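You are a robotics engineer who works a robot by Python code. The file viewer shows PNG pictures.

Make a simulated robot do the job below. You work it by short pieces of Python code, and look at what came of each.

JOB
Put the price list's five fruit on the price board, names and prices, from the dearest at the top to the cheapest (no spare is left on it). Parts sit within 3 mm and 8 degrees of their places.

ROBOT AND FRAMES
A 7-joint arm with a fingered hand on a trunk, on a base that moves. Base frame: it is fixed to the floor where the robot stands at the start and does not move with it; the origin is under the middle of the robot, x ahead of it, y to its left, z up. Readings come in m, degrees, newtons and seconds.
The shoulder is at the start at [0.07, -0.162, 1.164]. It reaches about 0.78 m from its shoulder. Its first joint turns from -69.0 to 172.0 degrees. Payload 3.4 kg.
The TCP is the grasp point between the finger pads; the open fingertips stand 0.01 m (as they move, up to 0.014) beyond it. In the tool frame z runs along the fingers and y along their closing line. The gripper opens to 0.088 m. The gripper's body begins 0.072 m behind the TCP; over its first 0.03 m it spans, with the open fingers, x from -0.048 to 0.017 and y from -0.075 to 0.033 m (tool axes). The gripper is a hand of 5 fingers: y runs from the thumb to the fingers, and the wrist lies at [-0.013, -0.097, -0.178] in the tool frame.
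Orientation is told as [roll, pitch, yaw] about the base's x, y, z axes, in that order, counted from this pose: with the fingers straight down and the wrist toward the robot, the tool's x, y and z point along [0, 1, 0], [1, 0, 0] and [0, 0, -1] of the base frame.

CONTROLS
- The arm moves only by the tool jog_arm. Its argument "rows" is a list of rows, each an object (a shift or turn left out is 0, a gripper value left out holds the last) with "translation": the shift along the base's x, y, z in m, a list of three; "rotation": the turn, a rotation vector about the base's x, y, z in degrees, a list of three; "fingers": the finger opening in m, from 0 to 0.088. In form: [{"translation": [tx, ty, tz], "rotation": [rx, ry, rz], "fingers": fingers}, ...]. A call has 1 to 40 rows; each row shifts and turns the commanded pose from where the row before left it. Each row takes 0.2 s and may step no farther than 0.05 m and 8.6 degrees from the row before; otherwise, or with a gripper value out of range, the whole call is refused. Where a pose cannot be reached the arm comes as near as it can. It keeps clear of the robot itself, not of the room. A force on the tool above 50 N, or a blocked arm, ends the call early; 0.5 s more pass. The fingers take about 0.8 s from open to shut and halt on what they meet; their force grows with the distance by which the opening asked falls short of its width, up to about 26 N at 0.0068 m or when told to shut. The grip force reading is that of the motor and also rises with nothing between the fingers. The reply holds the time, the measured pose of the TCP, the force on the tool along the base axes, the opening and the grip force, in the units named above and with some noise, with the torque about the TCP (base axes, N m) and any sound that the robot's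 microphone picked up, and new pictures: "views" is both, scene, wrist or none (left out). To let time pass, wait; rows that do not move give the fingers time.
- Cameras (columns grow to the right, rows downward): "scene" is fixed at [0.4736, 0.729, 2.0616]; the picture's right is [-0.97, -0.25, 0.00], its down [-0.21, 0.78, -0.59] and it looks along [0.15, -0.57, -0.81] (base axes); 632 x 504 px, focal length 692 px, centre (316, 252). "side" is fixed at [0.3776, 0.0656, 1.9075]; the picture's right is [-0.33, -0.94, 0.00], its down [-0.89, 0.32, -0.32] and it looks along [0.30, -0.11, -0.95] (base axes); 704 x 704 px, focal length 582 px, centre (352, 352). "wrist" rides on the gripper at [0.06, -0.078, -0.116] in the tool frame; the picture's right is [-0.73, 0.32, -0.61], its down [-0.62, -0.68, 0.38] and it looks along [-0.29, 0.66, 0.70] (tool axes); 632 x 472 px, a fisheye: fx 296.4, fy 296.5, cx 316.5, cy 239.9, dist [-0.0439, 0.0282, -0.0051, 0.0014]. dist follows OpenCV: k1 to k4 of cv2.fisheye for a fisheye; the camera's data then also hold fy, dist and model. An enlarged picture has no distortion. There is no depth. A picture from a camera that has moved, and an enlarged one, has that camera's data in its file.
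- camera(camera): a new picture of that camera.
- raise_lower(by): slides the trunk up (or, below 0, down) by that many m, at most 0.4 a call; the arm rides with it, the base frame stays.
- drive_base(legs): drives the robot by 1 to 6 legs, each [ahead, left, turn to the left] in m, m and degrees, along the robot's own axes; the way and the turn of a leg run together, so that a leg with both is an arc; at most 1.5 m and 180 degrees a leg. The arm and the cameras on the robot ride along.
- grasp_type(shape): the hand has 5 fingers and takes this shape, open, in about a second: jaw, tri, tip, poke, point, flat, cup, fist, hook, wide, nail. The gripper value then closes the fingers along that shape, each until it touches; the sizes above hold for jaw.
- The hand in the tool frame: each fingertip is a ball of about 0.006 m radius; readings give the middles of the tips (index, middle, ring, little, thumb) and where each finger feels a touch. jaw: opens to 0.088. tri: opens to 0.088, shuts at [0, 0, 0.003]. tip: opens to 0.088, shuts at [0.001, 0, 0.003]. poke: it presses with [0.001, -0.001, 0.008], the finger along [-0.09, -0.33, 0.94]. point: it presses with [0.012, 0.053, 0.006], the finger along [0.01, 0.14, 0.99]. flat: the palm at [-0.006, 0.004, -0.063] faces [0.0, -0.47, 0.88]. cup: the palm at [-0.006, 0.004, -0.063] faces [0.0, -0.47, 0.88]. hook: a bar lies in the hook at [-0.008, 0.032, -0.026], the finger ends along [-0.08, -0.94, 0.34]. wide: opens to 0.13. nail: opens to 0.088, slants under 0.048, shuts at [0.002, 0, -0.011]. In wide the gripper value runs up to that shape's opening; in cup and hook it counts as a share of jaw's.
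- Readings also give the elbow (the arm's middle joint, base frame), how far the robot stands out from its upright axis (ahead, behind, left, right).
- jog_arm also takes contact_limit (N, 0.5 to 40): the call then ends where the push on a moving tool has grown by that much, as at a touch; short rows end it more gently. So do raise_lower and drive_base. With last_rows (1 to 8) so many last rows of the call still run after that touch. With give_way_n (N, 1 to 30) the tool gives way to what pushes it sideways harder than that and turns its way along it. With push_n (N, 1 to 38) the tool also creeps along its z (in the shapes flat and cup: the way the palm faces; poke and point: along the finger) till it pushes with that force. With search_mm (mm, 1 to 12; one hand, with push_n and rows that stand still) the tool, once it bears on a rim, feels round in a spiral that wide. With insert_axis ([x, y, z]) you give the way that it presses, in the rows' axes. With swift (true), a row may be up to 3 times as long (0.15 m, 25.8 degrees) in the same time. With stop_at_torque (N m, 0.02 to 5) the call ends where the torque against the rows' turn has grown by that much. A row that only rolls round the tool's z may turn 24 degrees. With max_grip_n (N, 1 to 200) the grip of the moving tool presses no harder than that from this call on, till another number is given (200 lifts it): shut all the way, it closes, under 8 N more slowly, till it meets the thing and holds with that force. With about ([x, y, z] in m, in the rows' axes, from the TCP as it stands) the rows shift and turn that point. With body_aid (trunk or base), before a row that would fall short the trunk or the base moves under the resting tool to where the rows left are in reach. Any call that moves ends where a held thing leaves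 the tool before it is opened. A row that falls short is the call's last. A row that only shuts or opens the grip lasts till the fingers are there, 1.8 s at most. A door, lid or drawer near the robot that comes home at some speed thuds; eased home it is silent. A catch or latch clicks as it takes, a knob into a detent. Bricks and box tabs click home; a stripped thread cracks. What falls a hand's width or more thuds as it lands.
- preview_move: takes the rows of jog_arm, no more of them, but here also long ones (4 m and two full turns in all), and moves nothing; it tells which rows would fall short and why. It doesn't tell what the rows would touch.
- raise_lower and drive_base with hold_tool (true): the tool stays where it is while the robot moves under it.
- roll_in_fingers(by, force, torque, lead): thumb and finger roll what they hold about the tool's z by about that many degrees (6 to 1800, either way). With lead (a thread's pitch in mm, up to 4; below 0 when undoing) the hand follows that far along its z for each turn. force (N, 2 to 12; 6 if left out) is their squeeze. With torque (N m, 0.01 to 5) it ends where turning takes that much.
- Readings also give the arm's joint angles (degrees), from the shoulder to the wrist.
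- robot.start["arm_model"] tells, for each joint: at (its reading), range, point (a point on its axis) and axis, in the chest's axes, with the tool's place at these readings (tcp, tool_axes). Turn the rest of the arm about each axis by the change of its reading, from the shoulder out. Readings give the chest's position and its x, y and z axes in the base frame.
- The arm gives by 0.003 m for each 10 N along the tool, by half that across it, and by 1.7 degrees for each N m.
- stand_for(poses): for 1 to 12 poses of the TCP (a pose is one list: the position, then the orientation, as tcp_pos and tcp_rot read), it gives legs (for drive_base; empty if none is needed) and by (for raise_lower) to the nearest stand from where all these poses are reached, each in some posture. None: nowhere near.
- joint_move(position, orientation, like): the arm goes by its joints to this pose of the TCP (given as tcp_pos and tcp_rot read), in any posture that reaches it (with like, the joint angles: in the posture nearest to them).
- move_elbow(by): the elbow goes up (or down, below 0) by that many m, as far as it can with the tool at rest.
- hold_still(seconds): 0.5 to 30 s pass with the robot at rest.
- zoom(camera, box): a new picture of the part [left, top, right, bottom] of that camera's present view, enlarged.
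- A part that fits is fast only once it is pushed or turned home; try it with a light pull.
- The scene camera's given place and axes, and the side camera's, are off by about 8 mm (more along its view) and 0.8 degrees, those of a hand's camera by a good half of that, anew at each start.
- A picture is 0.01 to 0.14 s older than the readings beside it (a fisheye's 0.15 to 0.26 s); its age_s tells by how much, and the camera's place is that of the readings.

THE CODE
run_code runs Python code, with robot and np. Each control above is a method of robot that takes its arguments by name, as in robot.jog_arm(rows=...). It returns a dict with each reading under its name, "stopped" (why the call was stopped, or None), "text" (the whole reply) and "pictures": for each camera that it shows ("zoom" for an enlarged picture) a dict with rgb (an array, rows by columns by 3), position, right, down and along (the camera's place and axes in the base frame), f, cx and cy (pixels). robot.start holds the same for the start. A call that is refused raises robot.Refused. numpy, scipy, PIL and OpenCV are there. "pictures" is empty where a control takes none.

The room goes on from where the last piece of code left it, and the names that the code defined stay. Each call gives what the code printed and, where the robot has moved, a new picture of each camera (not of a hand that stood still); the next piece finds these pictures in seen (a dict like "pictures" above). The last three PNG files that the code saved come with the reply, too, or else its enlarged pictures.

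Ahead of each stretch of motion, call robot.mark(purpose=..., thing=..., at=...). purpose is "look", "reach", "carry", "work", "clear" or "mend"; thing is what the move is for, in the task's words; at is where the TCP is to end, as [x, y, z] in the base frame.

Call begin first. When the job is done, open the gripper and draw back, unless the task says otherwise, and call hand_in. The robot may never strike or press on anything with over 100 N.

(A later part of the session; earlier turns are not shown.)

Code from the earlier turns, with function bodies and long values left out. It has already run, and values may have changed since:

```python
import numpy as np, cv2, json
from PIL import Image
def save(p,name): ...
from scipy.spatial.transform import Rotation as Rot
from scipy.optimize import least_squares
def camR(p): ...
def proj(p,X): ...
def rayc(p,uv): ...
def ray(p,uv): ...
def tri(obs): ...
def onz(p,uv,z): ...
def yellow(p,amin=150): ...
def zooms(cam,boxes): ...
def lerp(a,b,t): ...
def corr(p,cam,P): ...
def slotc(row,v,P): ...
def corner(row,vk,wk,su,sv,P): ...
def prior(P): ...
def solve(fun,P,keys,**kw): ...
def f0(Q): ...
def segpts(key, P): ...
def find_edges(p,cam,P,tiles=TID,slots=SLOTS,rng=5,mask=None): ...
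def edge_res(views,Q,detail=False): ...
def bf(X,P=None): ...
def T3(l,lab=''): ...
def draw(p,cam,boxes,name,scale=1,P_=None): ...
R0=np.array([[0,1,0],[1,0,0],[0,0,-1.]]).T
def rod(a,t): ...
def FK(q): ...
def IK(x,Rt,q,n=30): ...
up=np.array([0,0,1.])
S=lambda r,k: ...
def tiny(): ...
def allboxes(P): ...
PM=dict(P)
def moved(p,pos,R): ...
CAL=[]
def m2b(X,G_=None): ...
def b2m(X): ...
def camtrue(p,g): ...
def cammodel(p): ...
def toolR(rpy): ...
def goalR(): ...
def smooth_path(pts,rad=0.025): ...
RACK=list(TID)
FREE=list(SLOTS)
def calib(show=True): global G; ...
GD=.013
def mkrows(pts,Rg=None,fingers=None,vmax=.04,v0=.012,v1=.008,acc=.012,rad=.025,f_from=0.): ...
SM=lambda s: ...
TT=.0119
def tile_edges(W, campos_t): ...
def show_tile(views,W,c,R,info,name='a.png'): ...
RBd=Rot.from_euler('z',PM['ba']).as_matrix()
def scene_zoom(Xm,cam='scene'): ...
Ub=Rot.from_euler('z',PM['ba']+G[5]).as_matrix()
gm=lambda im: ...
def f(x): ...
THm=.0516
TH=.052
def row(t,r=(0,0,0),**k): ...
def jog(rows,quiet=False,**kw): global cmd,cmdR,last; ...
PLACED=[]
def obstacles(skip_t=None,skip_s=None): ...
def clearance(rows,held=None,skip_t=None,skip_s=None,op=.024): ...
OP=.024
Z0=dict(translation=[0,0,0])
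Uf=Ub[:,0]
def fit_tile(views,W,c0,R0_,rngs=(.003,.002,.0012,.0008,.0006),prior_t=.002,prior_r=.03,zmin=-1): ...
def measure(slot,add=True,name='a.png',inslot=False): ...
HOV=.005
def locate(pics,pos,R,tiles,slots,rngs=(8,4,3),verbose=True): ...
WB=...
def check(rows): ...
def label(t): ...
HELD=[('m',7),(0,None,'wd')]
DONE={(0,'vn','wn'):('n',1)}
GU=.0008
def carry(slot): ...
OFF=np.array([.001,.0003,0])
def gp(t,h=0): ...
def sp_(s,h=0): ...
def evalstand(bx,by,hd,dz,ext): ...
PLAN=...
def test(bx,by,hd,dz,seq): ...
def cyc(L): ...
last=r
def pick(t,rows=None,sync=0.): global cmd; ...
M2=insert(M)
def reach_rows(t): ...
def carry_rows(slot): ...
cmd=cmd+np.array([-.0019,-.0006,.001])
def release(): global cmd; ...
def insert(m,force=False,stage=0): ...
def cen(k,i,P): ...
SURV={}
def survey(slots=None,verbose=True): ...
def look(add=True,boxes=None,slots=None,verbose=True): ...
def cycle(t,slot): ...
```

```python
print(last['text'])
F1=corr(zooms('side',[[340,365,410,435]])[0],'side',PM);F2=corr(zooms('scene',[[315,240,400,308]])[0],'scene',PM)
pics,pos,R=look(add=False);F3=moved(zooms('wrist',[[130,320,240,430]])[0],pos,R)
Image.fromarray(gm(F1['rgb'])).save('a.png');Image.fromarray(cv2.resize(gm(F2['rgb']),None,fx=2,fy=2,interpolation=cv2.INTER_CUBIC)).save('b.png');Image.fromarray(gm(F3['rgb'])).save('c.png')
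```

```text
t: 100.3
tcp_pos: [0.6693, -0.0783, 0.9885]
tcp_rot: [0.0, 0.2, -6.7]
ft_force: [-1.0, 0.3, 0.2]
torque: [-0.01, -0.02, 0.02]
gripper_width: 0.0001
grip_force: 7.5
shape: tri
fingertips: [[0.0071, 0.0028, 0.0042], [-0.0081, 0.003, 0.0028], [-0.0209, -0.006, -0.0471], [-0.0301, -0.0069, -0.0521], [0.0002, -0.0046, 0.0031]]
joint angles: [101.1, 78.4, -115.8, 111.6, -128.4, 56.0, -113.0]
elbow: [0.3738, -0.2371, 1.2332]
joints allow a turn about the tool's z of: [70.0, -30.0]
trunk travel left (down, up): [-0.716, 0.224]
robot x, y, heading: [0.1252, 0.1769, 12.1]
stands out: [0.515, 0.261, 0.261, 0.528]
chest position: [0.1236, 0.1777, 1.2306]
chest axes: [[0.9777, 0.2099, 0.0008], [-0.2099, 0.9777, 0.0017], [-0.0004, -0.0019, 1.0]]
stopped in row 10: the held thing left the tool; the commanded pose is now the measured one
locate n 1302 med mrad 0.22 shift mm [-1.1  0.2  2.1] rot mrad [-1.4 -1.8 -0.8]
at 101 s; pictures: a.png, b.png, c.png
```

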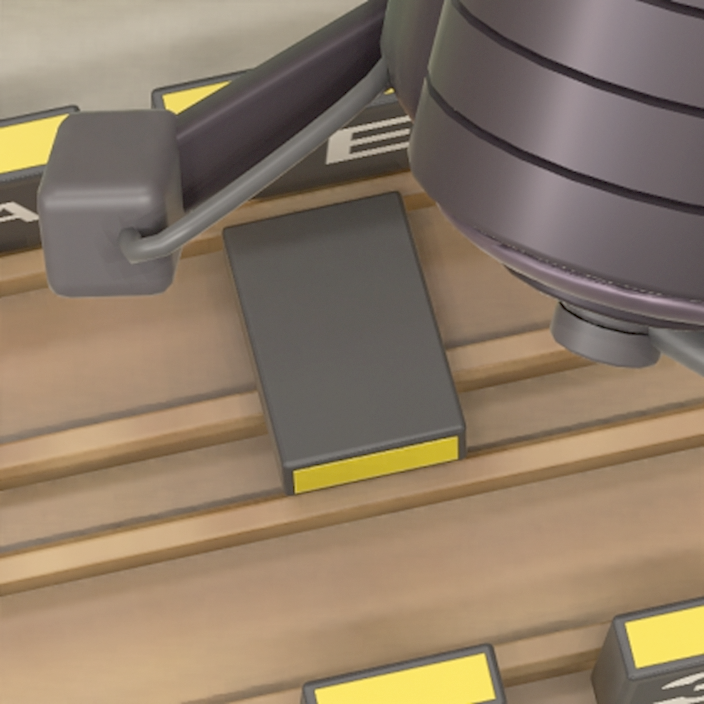

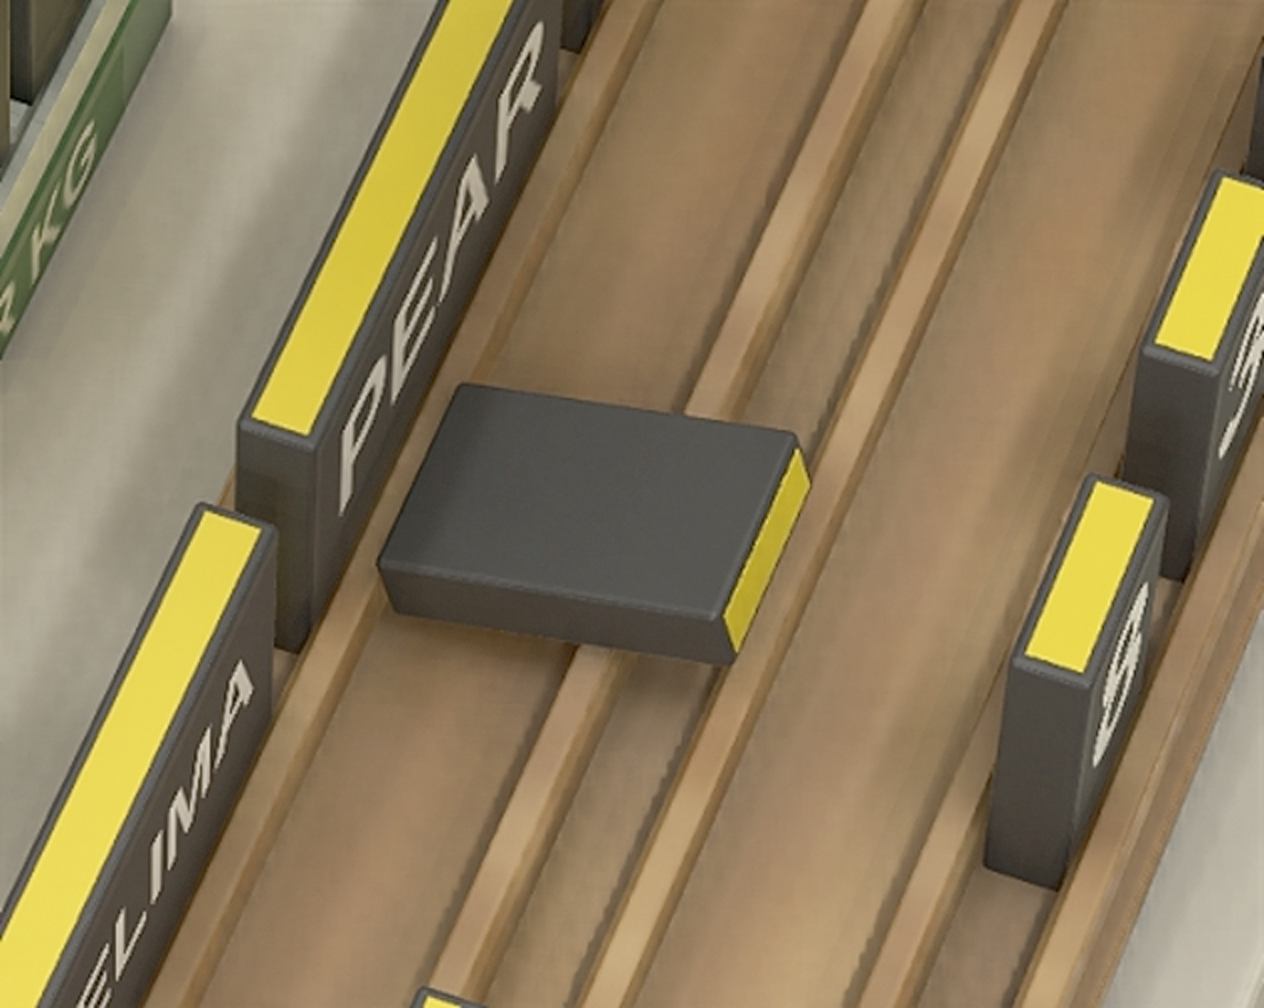

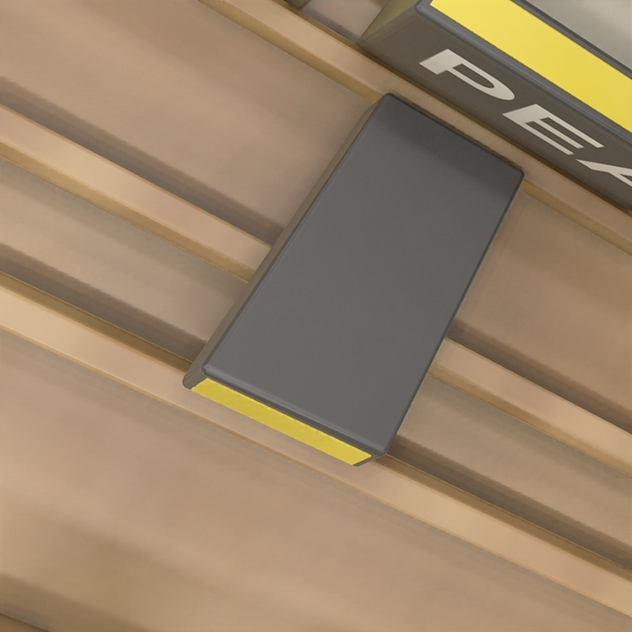

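```python
Wd=PM['yw']+.00396;yw=PM['yw']/2;yd=PM['yd']/2
# tile frame: +x = back face (now up), +y = left, +z = top (now toward the robot)
ptsF=[(F1,(yd,yw,THm),(292,470)),(F1,(yd,-yw,THm),(457,436)),(F1,(-yd,yw,THm),(295,492)),(F1,(-yd,-yw,THm),(459,458)),
(F2,(yd,yw,THm),(724/2,616/2)),(F2,(yd,-yw,THm),(797/2,448/2)),(F2,(-yd,yw,THm),(735/2,652/2)),(F2,(-yd,-yw,THm),(809/2,484/2)),
(F1,(TT/2-.0005,Wd/2-.0005,.0005),(223,229)),(F1,(TT/2-.0005,-Wd/2+.0005,.0005),(399,192)),(F2,(TT/2-.0005,Wd/2-.0005,.0005),(378/2,565/2)),(F2,(TT/2-.0005,-Wd/2+.0005,.0005),(461/2,383/2)),(F2,(-TT/2+.0005,Wd/2-.0005,.0005),(396/2,612/2))]
O_=SM((0,None,'wd'))
def f(x):
    Rr=RBd@Rot.from_euler('yxz',x[3:]).as_matrix() if False else RBd@Rot.from_euler('z',x[5]).as_matrix()@Rot.from_euler('x',x[3]).as_matrix()@Rot.from_euler('y',x[4]).as_matrix();cc=O_+RBd@x[:3]
    f.R,f.c=Rr,cc
    return np.concatenate([np.cross(ray(q,uv)[0],cc+Rr@X-q['position'])*1000 for q,X,uv in ptsF])
s=least_squares(f,[-.08,-.03,-.02,0,-1.37,0],x_scale=1e-3);f(s.x);FC,FR=f.c,f.R
print('foot centre (u,v,z)',np.round(s.x[:3]*1000,1),'roll,pitch,yaw',np.round(np.degrees(s.x[3:]),1),np.round(np.linalg.norm(s.fun.reshape(-1,3),axis=1),2))
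for t in [('n',2),('n',3),('n',4),('m',4),('m',9),('f',3),('f',6),('f',7)]:
    Q=dict(PM);k,i=t;keys=[f'{k}{i}{c}' for c in 'xya'];V=[dict(p=scene_zoom(cen(k,i,PM),c),cam='none',sig=4e-4) for c in('scene','side')]
    for rng in(9,4):
        for v in V: v['E']=find_edges(v['p'],'none',Q,[t],[],rng=rng);v.pop('idx',None)
        Q,sol=solve(lambda Q:np.r_[edge_res(V,Q),[(Q[a]-PM[a])/.05 for a in keys]],Q,keys,loss='soft_l1')
    print(t,np.round(bf(cen(k,i,PM),PM)*1000,1),'moved',np.round(RBd.T@(cen(k,i,Q)-cen(k,i,PM))*1000,1),round(np.degrees(Q[keys[2]]-PM[keys[2]]),1),[len(v['E']) for v in V])
    for a in keys: PM[a]=Q[a]
SURV.clear();survey()
tiny()
```

```text
foot centre (u,v,z) [-78.4 -47.2 -16.3] roll,pitch,yaw [ -0.4 -73.6  -0.1] [0.17 0.06 0.14 0.2  0.11 0.11 0.17 0.11 0.13 0.11 0.2  0.02 0.22]
('n', 2) [-65.3  41.6  26.7] moved [-0. -0.  0.] -0.0 [4, 3]
('n', 3) [-65.3 -70.4  26.7] moved [-0.2  0.1  0. ] -0.0 [4, 0]
('n', 4) [ -65.3 -182.1   26.7] moved [ 0.  -0.1  0. ] 0.0 [3, 2]
('m', 4) [-119.8   68.8   26.7] moved [-0.  0.  0.] -0.1 [4, 4]
('m', 9) [-119.8 -203.5   26.7] moved [ 0.  -0.1  0. ] -0.0 [4, 0]
('f', 3) [-174.3  123.3   26.7] moved [ 0. -0.  0.] -0.0 [4, 4]
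('f', 6) [-174.3  -40.1   26.7] moved [-0.  0.  0.] -0.0 [4, 4]
('f', 7) [-174.3  -94.6   26.7] moved [-0.  0.  0.] 0.1 [4, 4]
 survey (0, 'vn') name plate OREN top off mm [-0.1  0.4 -0.1] yaw 0.5 edges [4, 4]
 survey (0, None) digit tile 6 top off mm [ 0.1  0.4 -0.1] yaw 1.2 edges [4, 4]
 survey (0, 'v3') digit tile 9 top off mm [-0.5 -0.4 -0.1] yaw -0.1 edges [4, 3]
 survey (0, 'v4') digit tile 0 top off mm [-0.1 -0.1 -0. ] yaw -1.1 edges [4, 0]
 survey (1, 'vn') name plate NAGA top off mm [-0.5 -0.5 -0.1] yaw -0.0 edges [4, 4]
 survey (1, None) digit tile 7 top off mm [ 0.2  0.5 -0. ] yaw -0.6 edges [4, 4]
 survey (1, 'v3') digit tile 5 top off mm [-0.4  0.5 -0.1] yaw -0.3 edges [4, 4]
at 101 s; pictures: x.png
```

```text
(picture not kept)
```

```python
HELD.clear();cmd=np.array(last['tcp_pos']);cmdR=toolR(last['tcp_rot'])
GD=.016;GRIP=9
PLAN=[(('m',4),(1,'v4','wd')),
(('n',3),(2,'vn','wn')),(('f',6),(2,None,'wd')),(('f',2),(2,'v3','wd')),(('f',9),(2,'v4','wd')),
(('n',4),(3,'vn','wn')),(('m',9),(3,None,'wd')),(('f',8),(3,'v3','wd')),(('f',5),(3,'v4','wd')),
(('f',3),(4,'v1','wd')),(('n',2),(4,'vn','wn')),(('m',1),(4,None,'wd')),(('f',0),(4,'v3','wd')),(('f',1),(4,'v4','wd'))]
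_obs=obstacles;FALLEN=True
def obstacles(skip_t=None,skip_s=None):
    return _obs(skip_t,skip_s)+([(np.array([-.103,-.047,-.012]),np.array([.027,.017,.013]),'fallen')] if FALLEN else [])
def pick(t,rows=None,sync=0.):
    global cmd
    g=gp(t)+Uf*GU
    if rows is None: g,rows=reach_rows(t)
    cl=clearance(rows,skip_t=t);print(label(t),len(rows),[(float(c[0]),)+c[1:] for c in cl])
    assert all(c[0]>6 or (c[2]<=2 and c[0]>1) or (c[1]=='fallen' and c[0]>0) for c in cl);check(rows)
    robot.mark(purpose='reach',thing=label(t),at=list(map(float,g)))
    r=jog(rows);assert not r['stopped'] and np.linalg.norm(r['tcp_pos']-g)<.005
    r=jog([dict(fingers=0.)],max_grip_n=GRIP);print('touch',r['touch'],'tips',[r['fingertips'][i] for i in(0,1,4)],'q',r['joint angles'],'elbow',r['elbow'])
    cmd=cmd+(r['tcp_pos']-cmd)*sync
    RACK.remove(t);HELD[:]=[t,None]
    assert .003<r['gripper_width']<.012 and all(r['touch'][i] is not None for i in(0,1,4))
def reach_rows(t):
    g=gp(t)+Uf*GU
    a=cmd+up*.053;c=g+up*.06;b=a+(c-a)*[1,1,0]/np.linalg.norm((c-a)[:2])*.03-Uf*.025
    return g,mkrows([a]+([b] if a[2]-c[2]>.02 else [])+[c,g],goalR(),vmax=.04,v0=.01,v1=.003,acc=.007,rad=.024)
def carry_rows(slot):
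    hov=m2b(SM(slot))+up*(HOV+TH-GD)+Ub@OFF
    a=cmd+up*.075;c=hov+up*.024;b=c-Uf*.035+up*.006
    b[2]=max(b[2],a[2]);c[2]=max(c[2],b[2]-.012)
    return hov,mkrows([a,b,c,hov],goalR(),vmax=.03,v0=.008,v1=.002,acc=.005,rad=.024)+[Z0]*3
t,slot=PLAN[0];g=gp(t)+Uf*GU
pick(t,mkrows([g+up*.065,g],goalR(),fingers=OP,v0=.01,v1=.003,acc=.007,rad=.024),sync=.7)
Image.fromarray(gm(zooms('wrist',[[245,245,365,365]])[0]['rgb'])).save('c.png')
M=carry(slot);print(last['touch'],last['fingertips']);M2=insert(M)
```

```text
digit tile 0 11 [(13.9, ('n', 2), 11, 4), (27.4, ('m', 3), 8, 0), (32.2, ('f', 3), 11, 8)]
t 103.1 pos [0.6188, 0.0586, 0.8933] err [ 2.7 -0.9 -1.1] rot [-0.1, 0.2, -7.4] F [-0.3, 1.2, 0.2] w 0.0238 g 0.1 stop  []
t 104.0 pos [0.6188, 0.0587, 0.8938] err [ 2.7 -0.8 -0.6] rot [0.0, 0.2, -7.4] F [-0.06, -0.05, 0.24] w 0.007 g 1.0 stop  []
touch [[0.0076, 0.0037, 0.0035], [-0.0073, 0.0045, 0.0023], None, None, [-0.0006, -0.0074, 0.0029]] tips [[0.008, 0.0092, 0.0026], [-0.0071, 0.0084, 0.0044], [0.0003, -0.0138, 0.0026]] q [84.2, 56.7, -118.1, 120.7, -151.3, 69.0, -74.3] elbow [0.4605, -0.1648, 1.1973]
20 [(6.2, ('frame', (1, 'v3', 'wd')), 17, 23), (6.4, ('tile', (1, 'v3', 'wd')), 14, 23), (15.4, ('step', 1), 17, 11)]
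t 108.1 pos [0.7639, -0.1269, 0.9594] err [ 0.5  0.5 -1.1] rot [0.1, 0.0, -7.2] F [0.49, 0.94, 3.7] w 0.0081 g 9.2 stop  []
q [94.4, 66.0, -116.1, 79.1, -112.8, 39.5, -131.3]
locate n 817 med mrad 0.23 shift mm [ 1.4 -0.8 -0.8] rot mrad [-0.4  0.6  0.5]
tile bottom vs slot (u,v,z) mm [-1.4 -0.6 -0.6] tilt deg (about u,v,z) [-2.5  3.  -3.7] vs expected [-1.8 -1.5 -4.5] n [80, 91] med 0.05 sd [0.1 0.2 0.2 3.3 2.5 5.5]
[[0.0069, 0.0047, 0.003], [-0.0084, 0.0039, 0.0032], None, None, [0.0001, -0.0078, 0.0025]] [[0.0066, 0.0082, 0.0031], [-0.0077, 0.008, 0.0032], [-0.0212, -0.004, -0.0553], [-0.0307, -0.0046, -0.0589], [-0.0004, -0.0123, 0.0019]]
corr [-0.3 -0.7  0. ] [ 2.5 -3.   3.7] depth 11.1
t 109.7 pos [0.763, -0.1294, 0.9513] err [-0.1 -1.3  1.9] rot [2.4, -3.0, -3.8] F [0.7, 0.6, 2.8] w 0.0074 g 8.9 stop  []
locate n 837 med mrad 0.24 shift mm [-0.2  0.8  0.4] rot mrad [0.2 2.2 1. ]
tile bottom vs slot (u,v,z) mm [-1.7  0.6 -3.6] tilt deg (about u,v,z) [ 0.1 -1.2  1.7] vs expected [-3.3  0.7  0.5] n [22, 30] med 0.08 sd [ 0.8  0.6  0.9 13.4 16.8 11.5]
at 110 s; pictures: scene, wrist, side, c.png, a.png, b.png
```

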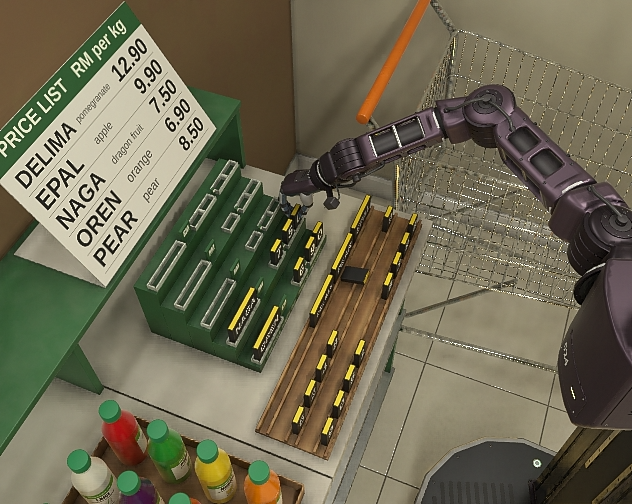

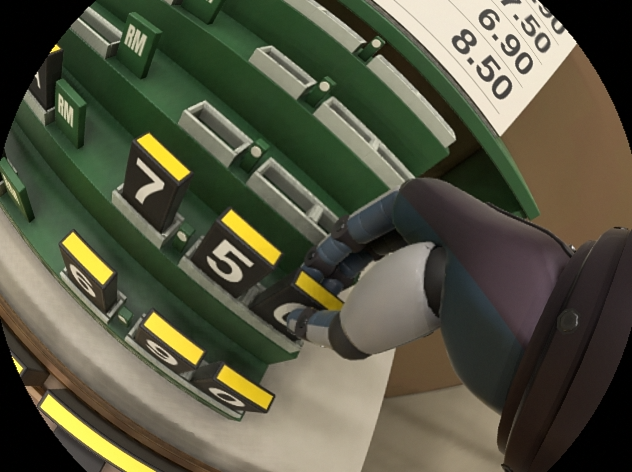

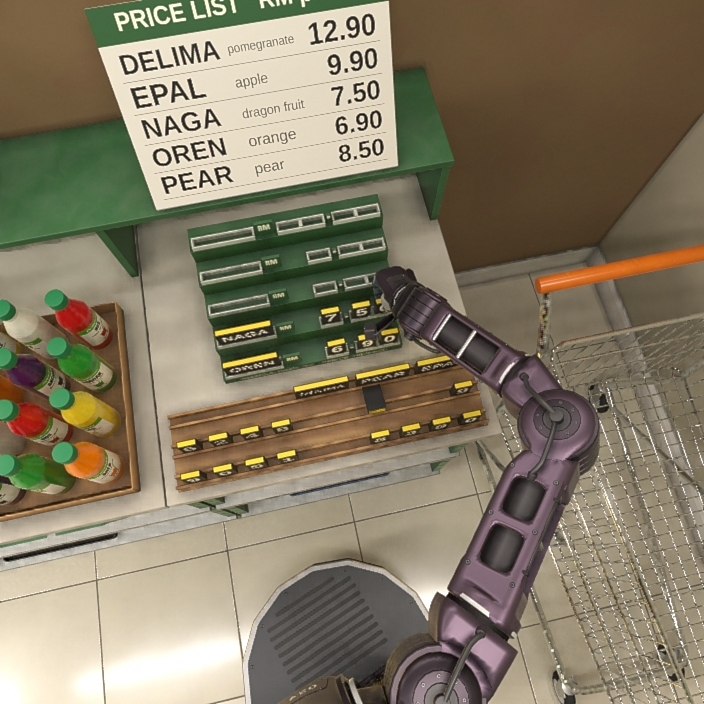

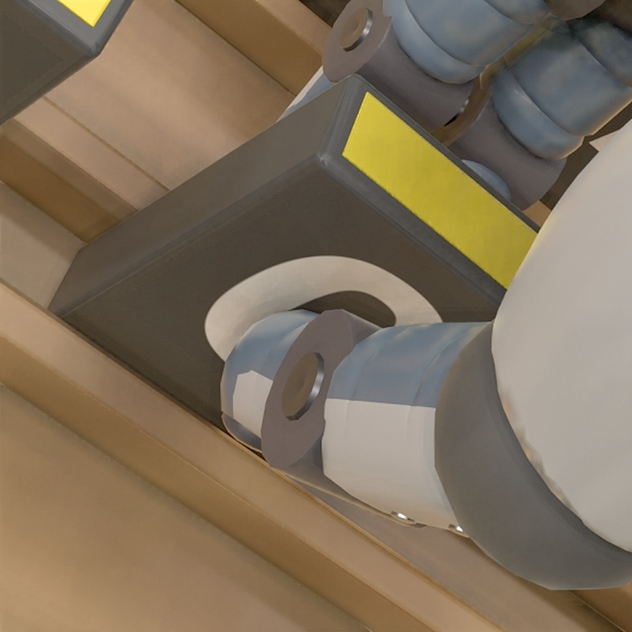

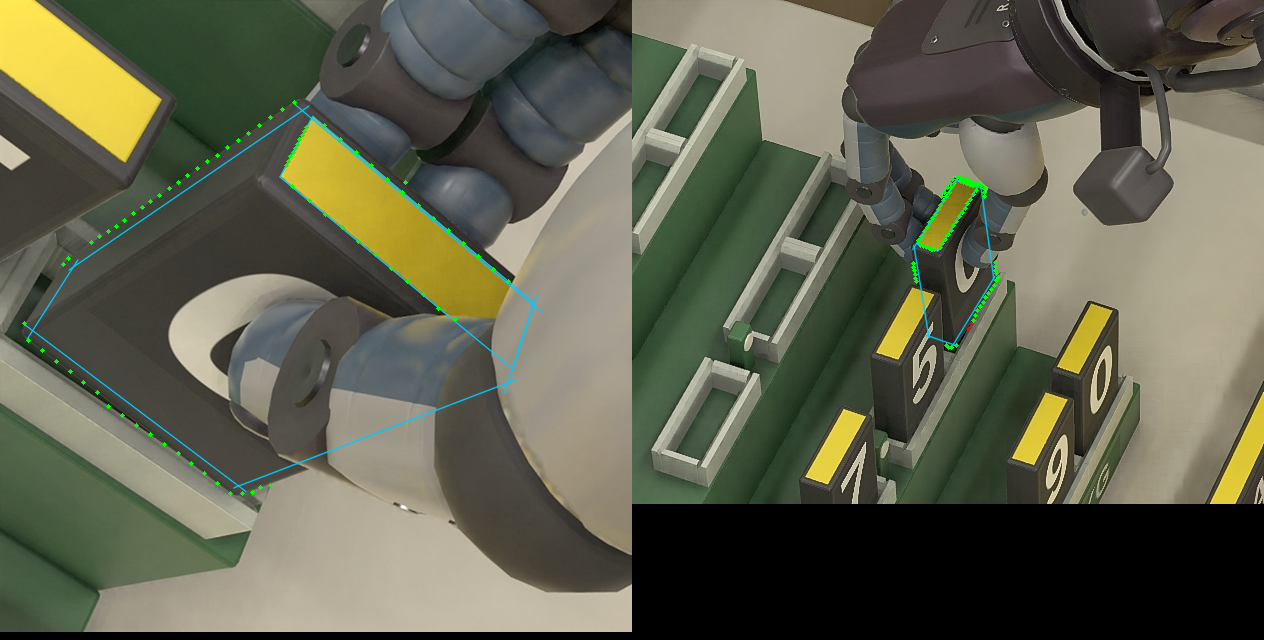

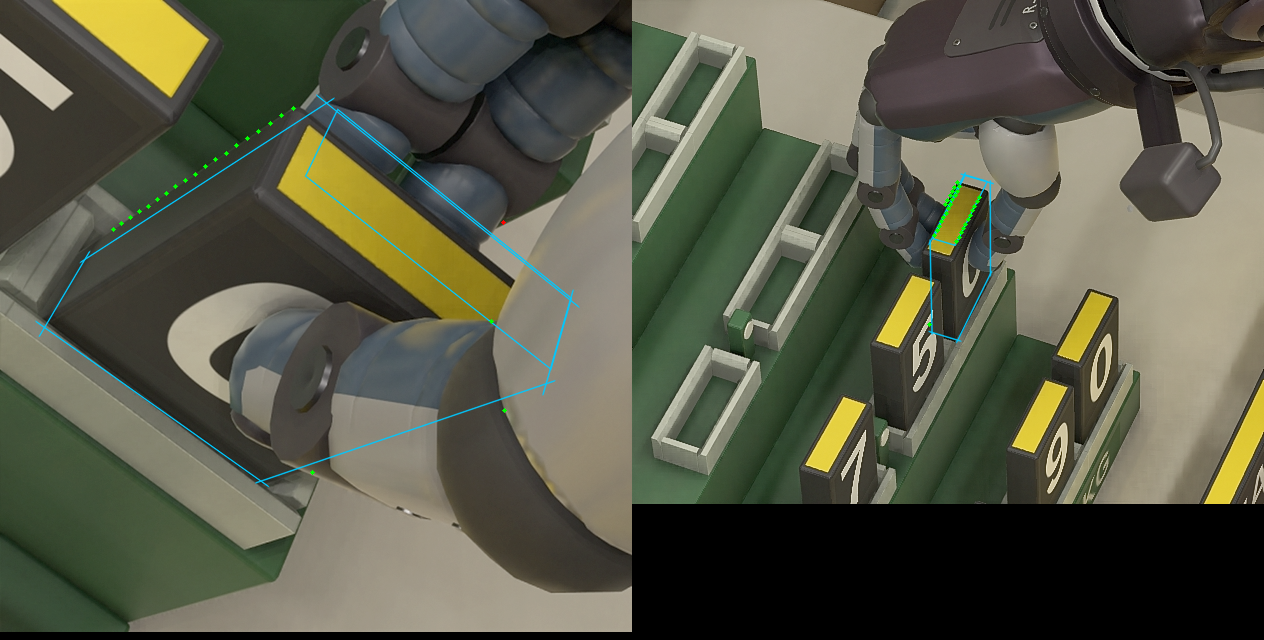

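```python
INH=[None]
def measure(slot,add=True,name='a.png',inslot=False,first=False):
    W=(PM['yW'] if slot[1]=='vn' else PM['yw'])+.00396
    pics,pos,R=look(add=add,slots=[s for s in FREE if s!=slot])
    Rh=toolR(last['tcp_rot']);X=np.array(last['tcp_pos']);ce=b2m(X+Rh@[0,-.001,TH-GD])
    wz=zooms('wrist',[[190,210,400,390] if slot[1]=='vn' else [245,245,365,365]])[0]
    views=[moved(wz,pos,R),scene_zoom(ce+up*.025)]
    inits=[(ce,Rh@R0.T)]
    if INH[0] is not None and not add: inits.insert(0,(b2m(X+Rh@INH[0][0]),Rh@INH[0][1]))
    if inslot: inits.append((SM(slot)-up*PM['h'],RBd))
    inits+=[(ce-up*.004,Rh@R0.T),(ce+up*.003,Rh@R0.T)];best=None
    for c0,Ri in inits:
        try: o=fit_tile(views,W,c0,Ri,zmin=SM(slot)[2]+.002 if inslot else -1)
        except Exception as e: continue
        if best is None or sum(o[2]['n'])>sum(best[2]['n']): best=o
        if sum(best[2]['n'])>(100 if inslot else 160)*(1.7 if slot[1]=='vn' else 1): break
    c,Rt_,info=best;show_tile(views,W,c,Rt_,info,name);INH[0]=(Rh.T@(m2b(c)-X),Rh.T@Rt_)
    d=RBd.T@(c-SM(slot));rv=np.degrees(Rot.from_matrix(RBd.T@Rt_).as_rotvec())
    print('tile bottom vs slot (u,v,z) mm',np.round(d*1000,1),'tilt',np.round(rv,1),'in hand',np.round(RBd.T@(c-ce)*1000,1),'n',info['n'],'med',round(info['med'],2))
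    return c,Rt_,info,d,rv
M2=measure(slot,add=False,inslot=True,name='b.png');print(last['text'])
```

```text
locate n 838 med mrad 0.24 shift mm [-0.2  0.8  0.4] rot mrad [0.2 2.2 1.1]
tile bottom vs slot (u,v,z) mm [  0.1  -0.4 -10.9] tilt [-0.1 -0.5  1.2] in hand [-1.4 -0.2 -6.8] n [56, 65] med 0.03
t: 109.7
tcp_pos: [0.763, -0.1294, 0.9513]
tcp_rot: [2.4, -3.0, -3.8]
ft_force: [0.7, 0.6, 2.8]
torque: [-0.01, 0.0, -0.03]
gripper_width: 0.0074
grip_force: 8.9
shape: tri
fingertips: [[0.0074, 0.0083, 0.0027], [-0.0071, 0.0067, 0.0031], [-0.0212, -0.004, -0.0553], [-0.0307, -0.0046, -0.0589], [0.0002, -0.0123, 0.0022]]
touch: [[0.0064, 0.0041, 0.0034], [-0.0068, 0.0036, 0.0027], -, -, [0.0007, -0.0079, 0.0026]]
joint angles: [91.9, 67.9, -115.7, 79.5, -113.3, 32.3, -133.4]
elbow: [0.4234, -0.2054, 1.2234]
joints allow a turn about the tool's z of: [100.0, 0.0]
trunk travel left (down, up): [-0.716, 0.224]
robot x, y, heading: [0.1252, 0.1769, 12.1]
stands out: [0.598, 0.261, 0.261, 0.507]
chest position: [0.1244, 0.1772, 1.2316]
chest axes: [[0.9777, 0.21, -0.0002], [-0.21, 0.9777, 0.002], [0.0006, -0.0019, 1.0]]
at 110 s; pictures: b.png
```

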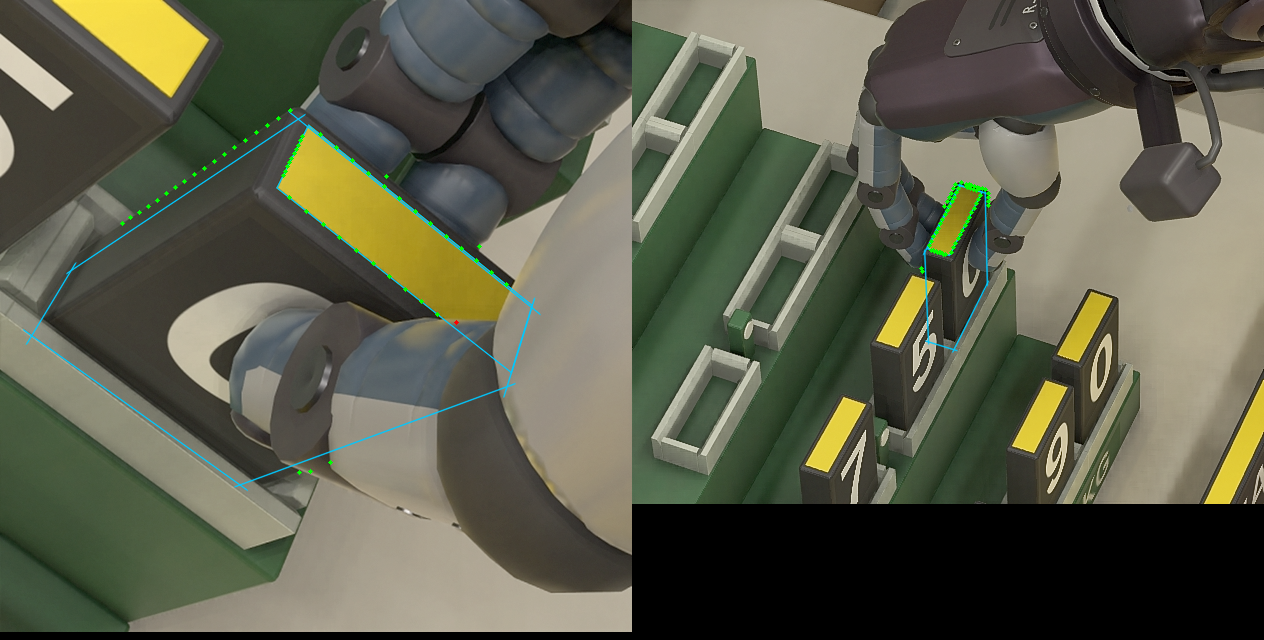

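```python
release()
GRIP=200
t,slot=PLAN[2];pick(t,sync=.25)
def inhand_img(): return zooms('wrist',[[245,245,365,365]])[0]
def ycen(p):
    im=p['rgb'].astype(float);m=((im[...,0]+im[...,1])/2-im[...,2]>70);m[:,480:]=0;m[:40]=0;m[:,:200]=0;m[330:]=0
    ys,xs=np.nonzero(m);i=np.argsort(xs)[:6];j=np.argsort(ys)[:6];return np.round([xs[i].mean(),ys[i].mean(),xs[j].mean(),ys[j].mean()])
print(ycen(inhand_img()))
for k in range(3):
    r=jog([Z0],quiet=True);print(r['t'],r['gripper_width'],r['grip_force'],r['ft_force'],[r['fingertips'][i] for i in(0,1,4)],r['touch'],ycen(inhand_img()))
Image.fromarray(gm(inhand_img()['rgb'])).save('c.png')
```

```text
t 111.3 pos [0.7617, -0.1295, 0.9486] err [-1.4 -1.4 -0.8] rot [2.3, -3.0, -3.7] F [-0.34, 0.29, 1.04] w 0.023 g 0.0 stop  []
digit tile 8 14 [(5.0, ('tile', (1, 'v4', 'wd')), 1, 6), (5.5, ('frame', (2, 'v4', 'wd')), 0, 2), (11.1, ('step', 2), 0, 0)]
t 114.6 pos [0.548, -0.0424, 0.8934] err [ 0.1  0.6 -1. ] rot [0.1, 0.2, -7.3] F [-0.1, 0.5, -0.7] w 0.0235 g 0.1 stop  []
t 116.2 pos [0.5494, -0.0422, 0.8931] err [ 1.5  0.8 -1.3] rot [0.1, 0.1, -7.4] F [0.0, 0.11, 0.27] w 0.0043 g 26.0 stop  []
touch [[0.0115, 0.0044, 0.0031], [-0.0075, 0.0058, 0.0022], None, None, [0.0007, -0.0072, 0.0032]] tips [[0.0125, 0.0064, 0.0031], [-0.0077, 0.0079, 0.002], [0.0015, -0.0112, 0.0037]] q [79.5, 81.7, -120.1, 132.6, -163.0, 61.8, -81.2] elbow [0.3547, -0.2448, 1.2019]
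[340. 173. 478.  42.]
116.8 0.0045 25.6 [-0.7, -0.1, 0.0] [[0.0088, 0.0078, 0.003], [-0.0099, 0.0081, 0.0034], [-0.0002, -0.0098, 0.0035]] [[0.009, 0.0059, 0.0031], [-0.0097, 0.0041, 0.0026], None, None, [-0.0001, -0.0068, 0.0033]] [327. 176. 476.  40.]
117.0 0.0047 26.3 [0.1, -0.1, 0.7] [[0.007, 0.009, 0.003], [-0.0087, 0.01, 0.0031], [-0.0002, -0.01, 0.0023]] [[0.0058, 0.006, 0.0032], [-0.0087, 0.0045, 0.0028], None, None, [-0.0016, -0.0056, 0.0029]] [347. 163. 375. 101.]
117.4 0.0041 25.8 [-1.1, 0.8, 1.1] [[0.007, 0.009, 0.003], [-0.0072, 0.0084, 0.0033], [-0.0002, -0.01, 0.0023]] [[0.0056, 0.0058, 0.0032], [-0.0068, 0.0046, 0.0035], None, None, [-0.0003, -0.0063, 0.0039]] [337. 160. 364.  98.]
at 117 s; pictures: scene, wrist, side, c.png
```

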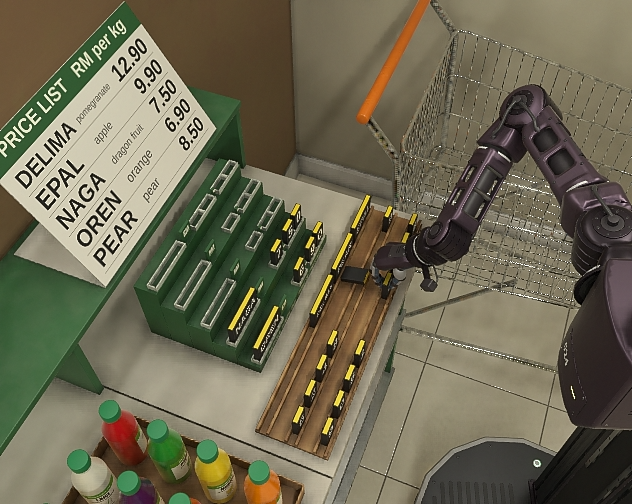

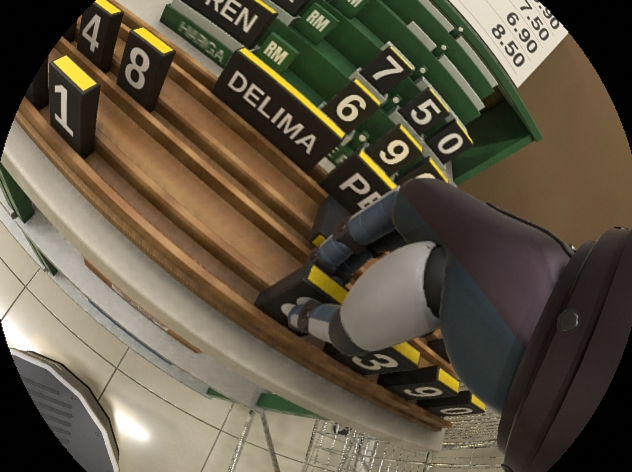

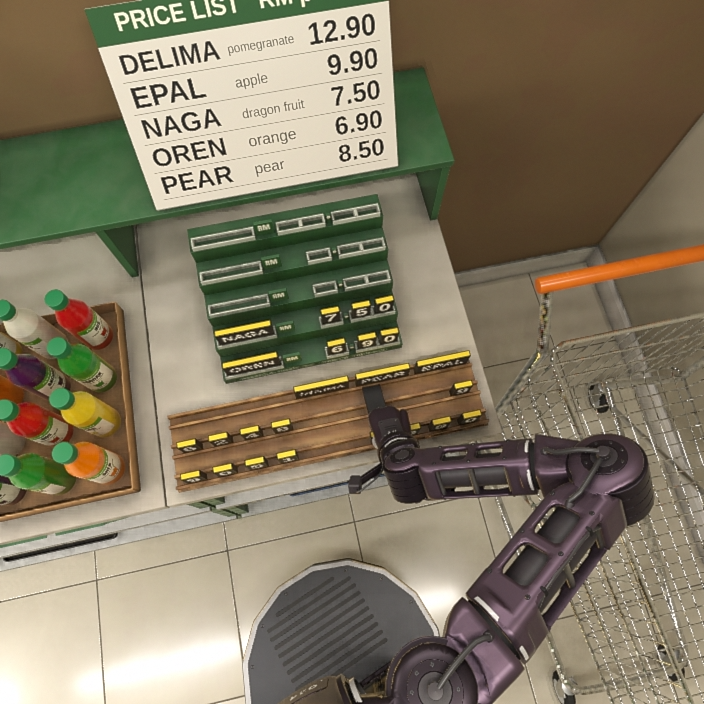

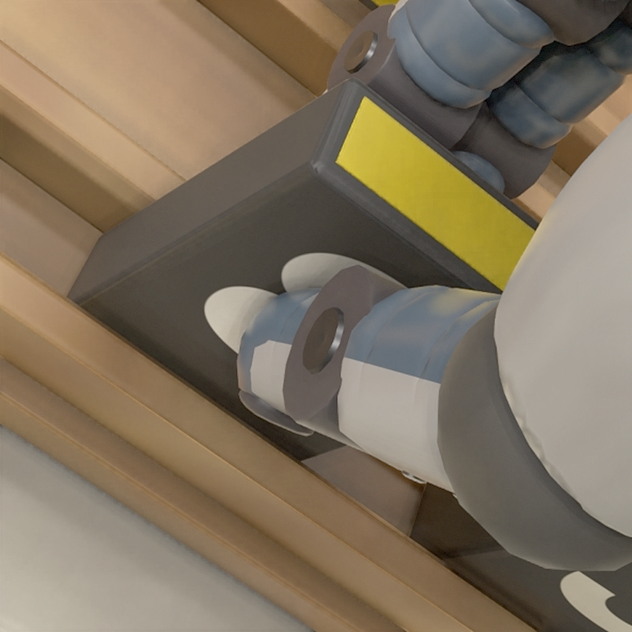

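```python
def watch(n,**kw):
    for k in range(n):
        r=jog([Z0],quiet=True,**kw);print(r['t'],r['gripper_width'],r['grip_force'],[r['fingertips'][i] for i in(0,1,4)],[r['touch'][i] is not None for i in (0,1,4)] if 'touch' in r else None,ycen(inhand_img()))
watch(5,max_grip_n=5)
tiny()
```

```text
118.1 0.0058 7.2 [[0.0067, 0.0085, 0.0032], [-0.0074, 0.0104, 0.0041], [-0.0014, -0.01, 0.0028]] [True, True, True] [343. 161. 369.  98.]
118.5 0.0067 5.8 [[0.0067, 0.0085, 0.0032], [-0.0074, 0.0104, 0.0041], [-0.0014, -0.0102, 0.0026]] [True, True, True] [345. 166. 370. 102.]
119.2 0.0066 4.9 [[0.007, 0.0098, 0.0037], [-0.0074, 0.0104, 0.0041], [0.0007, -0.0106, 0.0022]] [True, True, True] [346. 164. 370. 101.]
119.5 0.0069 4.8 [[0.007, 0.0098, 0.0037], [-0.0064, 0.0097, 0.0041], [0.0007, -0.0106, 0.0022]] [True, True, True] [346. 162. 370.  98.]
119.8 0.0069 5.4 [[0.007, 0.0098, 0.0037], [-0.0064, 0.0097, 0.0041], [0.0007, -0.0106, 0.0022]] [True, True, True] [347. 161. 370.  98.]
at 120 s; pictures: scene, wrist, side, x.png
```

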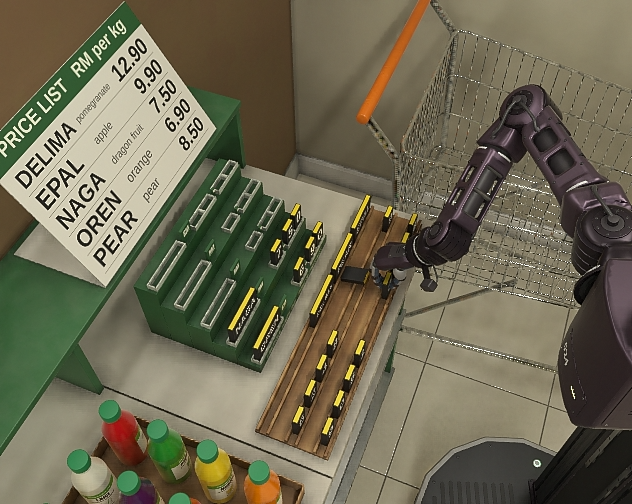

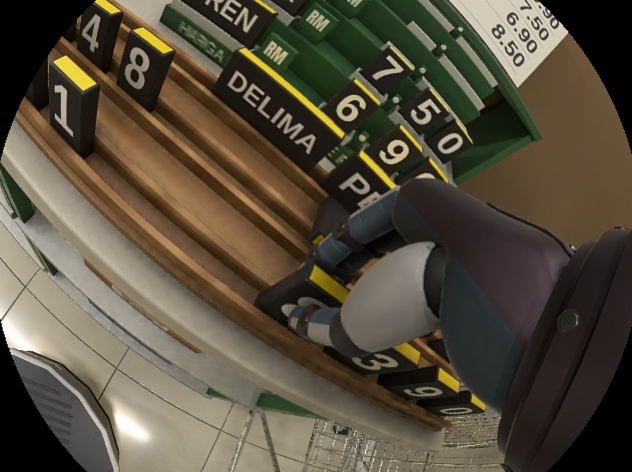

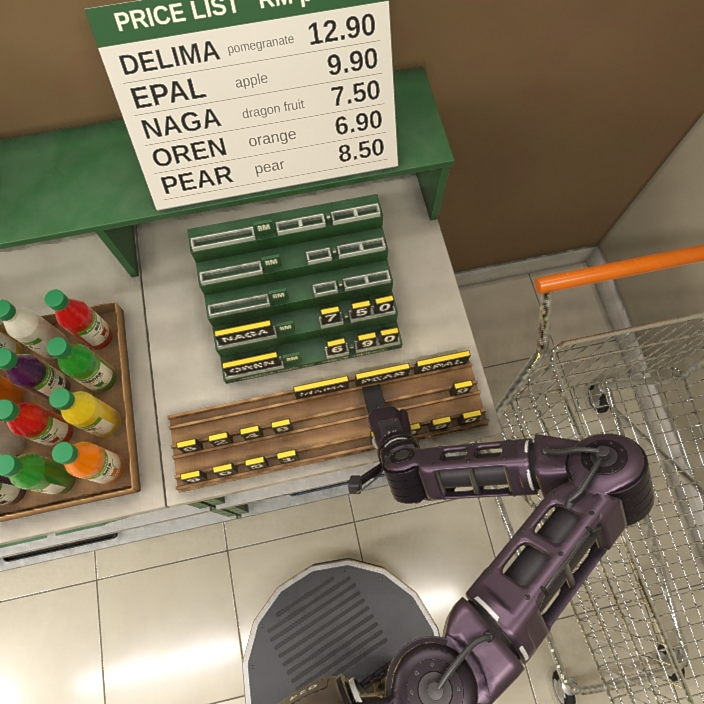

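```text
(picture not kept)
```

```python
GRIP=5;HOV=.0065
def pick(t,rows=None,sync=0.):
    global cmd
    g=gp(t)+Uf*GU
    if rows is None: g,rows=reach_rows(t)
    cl=clearance(rows,skip_t=t);print(label(t),len(rows),[(float(c[0]),)+c[1:] for c in cl])
    assert all(c[0]>6 or (c[2]<=2 and c[0]>1) or (c[1]=='fallen' and c[0]>0) for c in cl);check(rows)
    robot.mark(purpose='reach',thing=label(t),at=list(map(float,g)))
    r=jog(rows);assert not r['stopped'] and np.linalg.norm(r['tcp_pos']-g)<.005
    F=GRIP+(1 if t[0]=='n' else 0)
    r=jog([dict(fingers=0.)],max_grip_n=F)
    for k in range(4):
        if F*.8<r['grip_force']<F*1.3 and 'touch' in r and all(r['touch'][i] is not None for i in(0,1,4)): break
        r=jog([Z0,Z0])
    print('touch',r['touch'],'tips',[r['fingertips'][i] for i in(0,1,4)],'q',r['joint angles'],'elbow',r['elbow'])
    cmd=cmd+(r['tcp_pos']-cmd)*sync
    RACK.remove(t);HELD[:]=[t,None];INH[0]=None
    assert .003<r['gripper_width']<.012 and all(r['touch'][i] is not None for i in(0,1,4))
survey();INH[0]=None
M=carry(slot);print(last['touch'],last['fingertips']);M2=insert(M)
```

```text
survey (1, 'v4') digit tile 0 top off mm [ 0.1 -0.3 -0.1] yaw 1.2 edges [4, 4]
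21 [(16.9, ('step', 2), 18, 11), (17.2, ('f', 7), 0, 10), (19.3, ('frame', (2, 'v3', 'wd')), 18, 11)]
t 124.8 pos [0.821, -0.0347, 0.9978] err [-2.2  1.3 -0.3] rot [-0.1, 0.2, -7.3] F [-0.12, 0.13, -0.1] w 0.0063 g 5.6 stop  []
q [92.3, 50.5, -105.4, 68.7, -111.5, 50.3, -130.6]
locate n 685 med mrad 0.17 shift mm [1.1 0.4 0. ] rot mrad [-0.7  0.1 -0.4]
tile bottom vs slot (u,v,z) mm [-1.8  0.4  8.7] tilt [-0.9  2.5  1.3] in hand [ 0.6 -0.8  2.5] n [77, 83] med 0.09
[[0.007, 0.005, 0.0027], [-0.008, 0.0062, 0.0028], None, None, [-0.0011, -0.0076, 0.0032]] [[0.0071, 0.0086, 0.0044], [-0.0084, 0.01, 0.0034], [-0.0212, -0.0044, -0.0536], [-0.0309, -0.0054, -0.0579], [-0.0016, -0.0113, 0.0029]]
corr0 [-1.   0.1 -0. ] [ 0.  -2.5 -0. ]
t 125.7 pos [0.8211, -0.0365, 0.9906] err [-1.1 -0.7 -1. ] rot [0.1, -2.1, -7.4] F [-0.23, -0.07, 0.16] w 0.0063 g 5.1 stop  []
locate n 609 med mrad 0.17 shift mm [-0.2  0.3  1. ] rot mrad [-0.1 -0.   0.5]
tile bottom vs slot (u,v,z) mm [-1.2 -0.8  0.2] tilt [-0.5  0.8  1.6] in hand [-0.6 -0.4  1.2] n [80, 82] med 0.08
corr [ 1.   0.6 -0. ] [ 0.  -0.  -1.1] depth 11.9
t 127.5 pos [0.82, -0.037, 0.979] err [-3.2 -1.7 -0.7] rot [-0.2, -2.8, -8.2] F [1.0, 0.7, 0.8] w 0.0063 g 5.2 stop  []
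locate n 573 med mrad 0.2 shift mm [0.6 0.9 0.1] rot mrad [-1.7  0.6  1. ]
tile bottom vs slot (u,v,z) mm [ -0.3  -0.7 -10.9] tilt [-0.4 -0.   0.2] in hand [0.9 0.5 1.5] n [44, 57] med 0.03
at 127 s; pictures: scene, wrist, side, a.png, b.png
```

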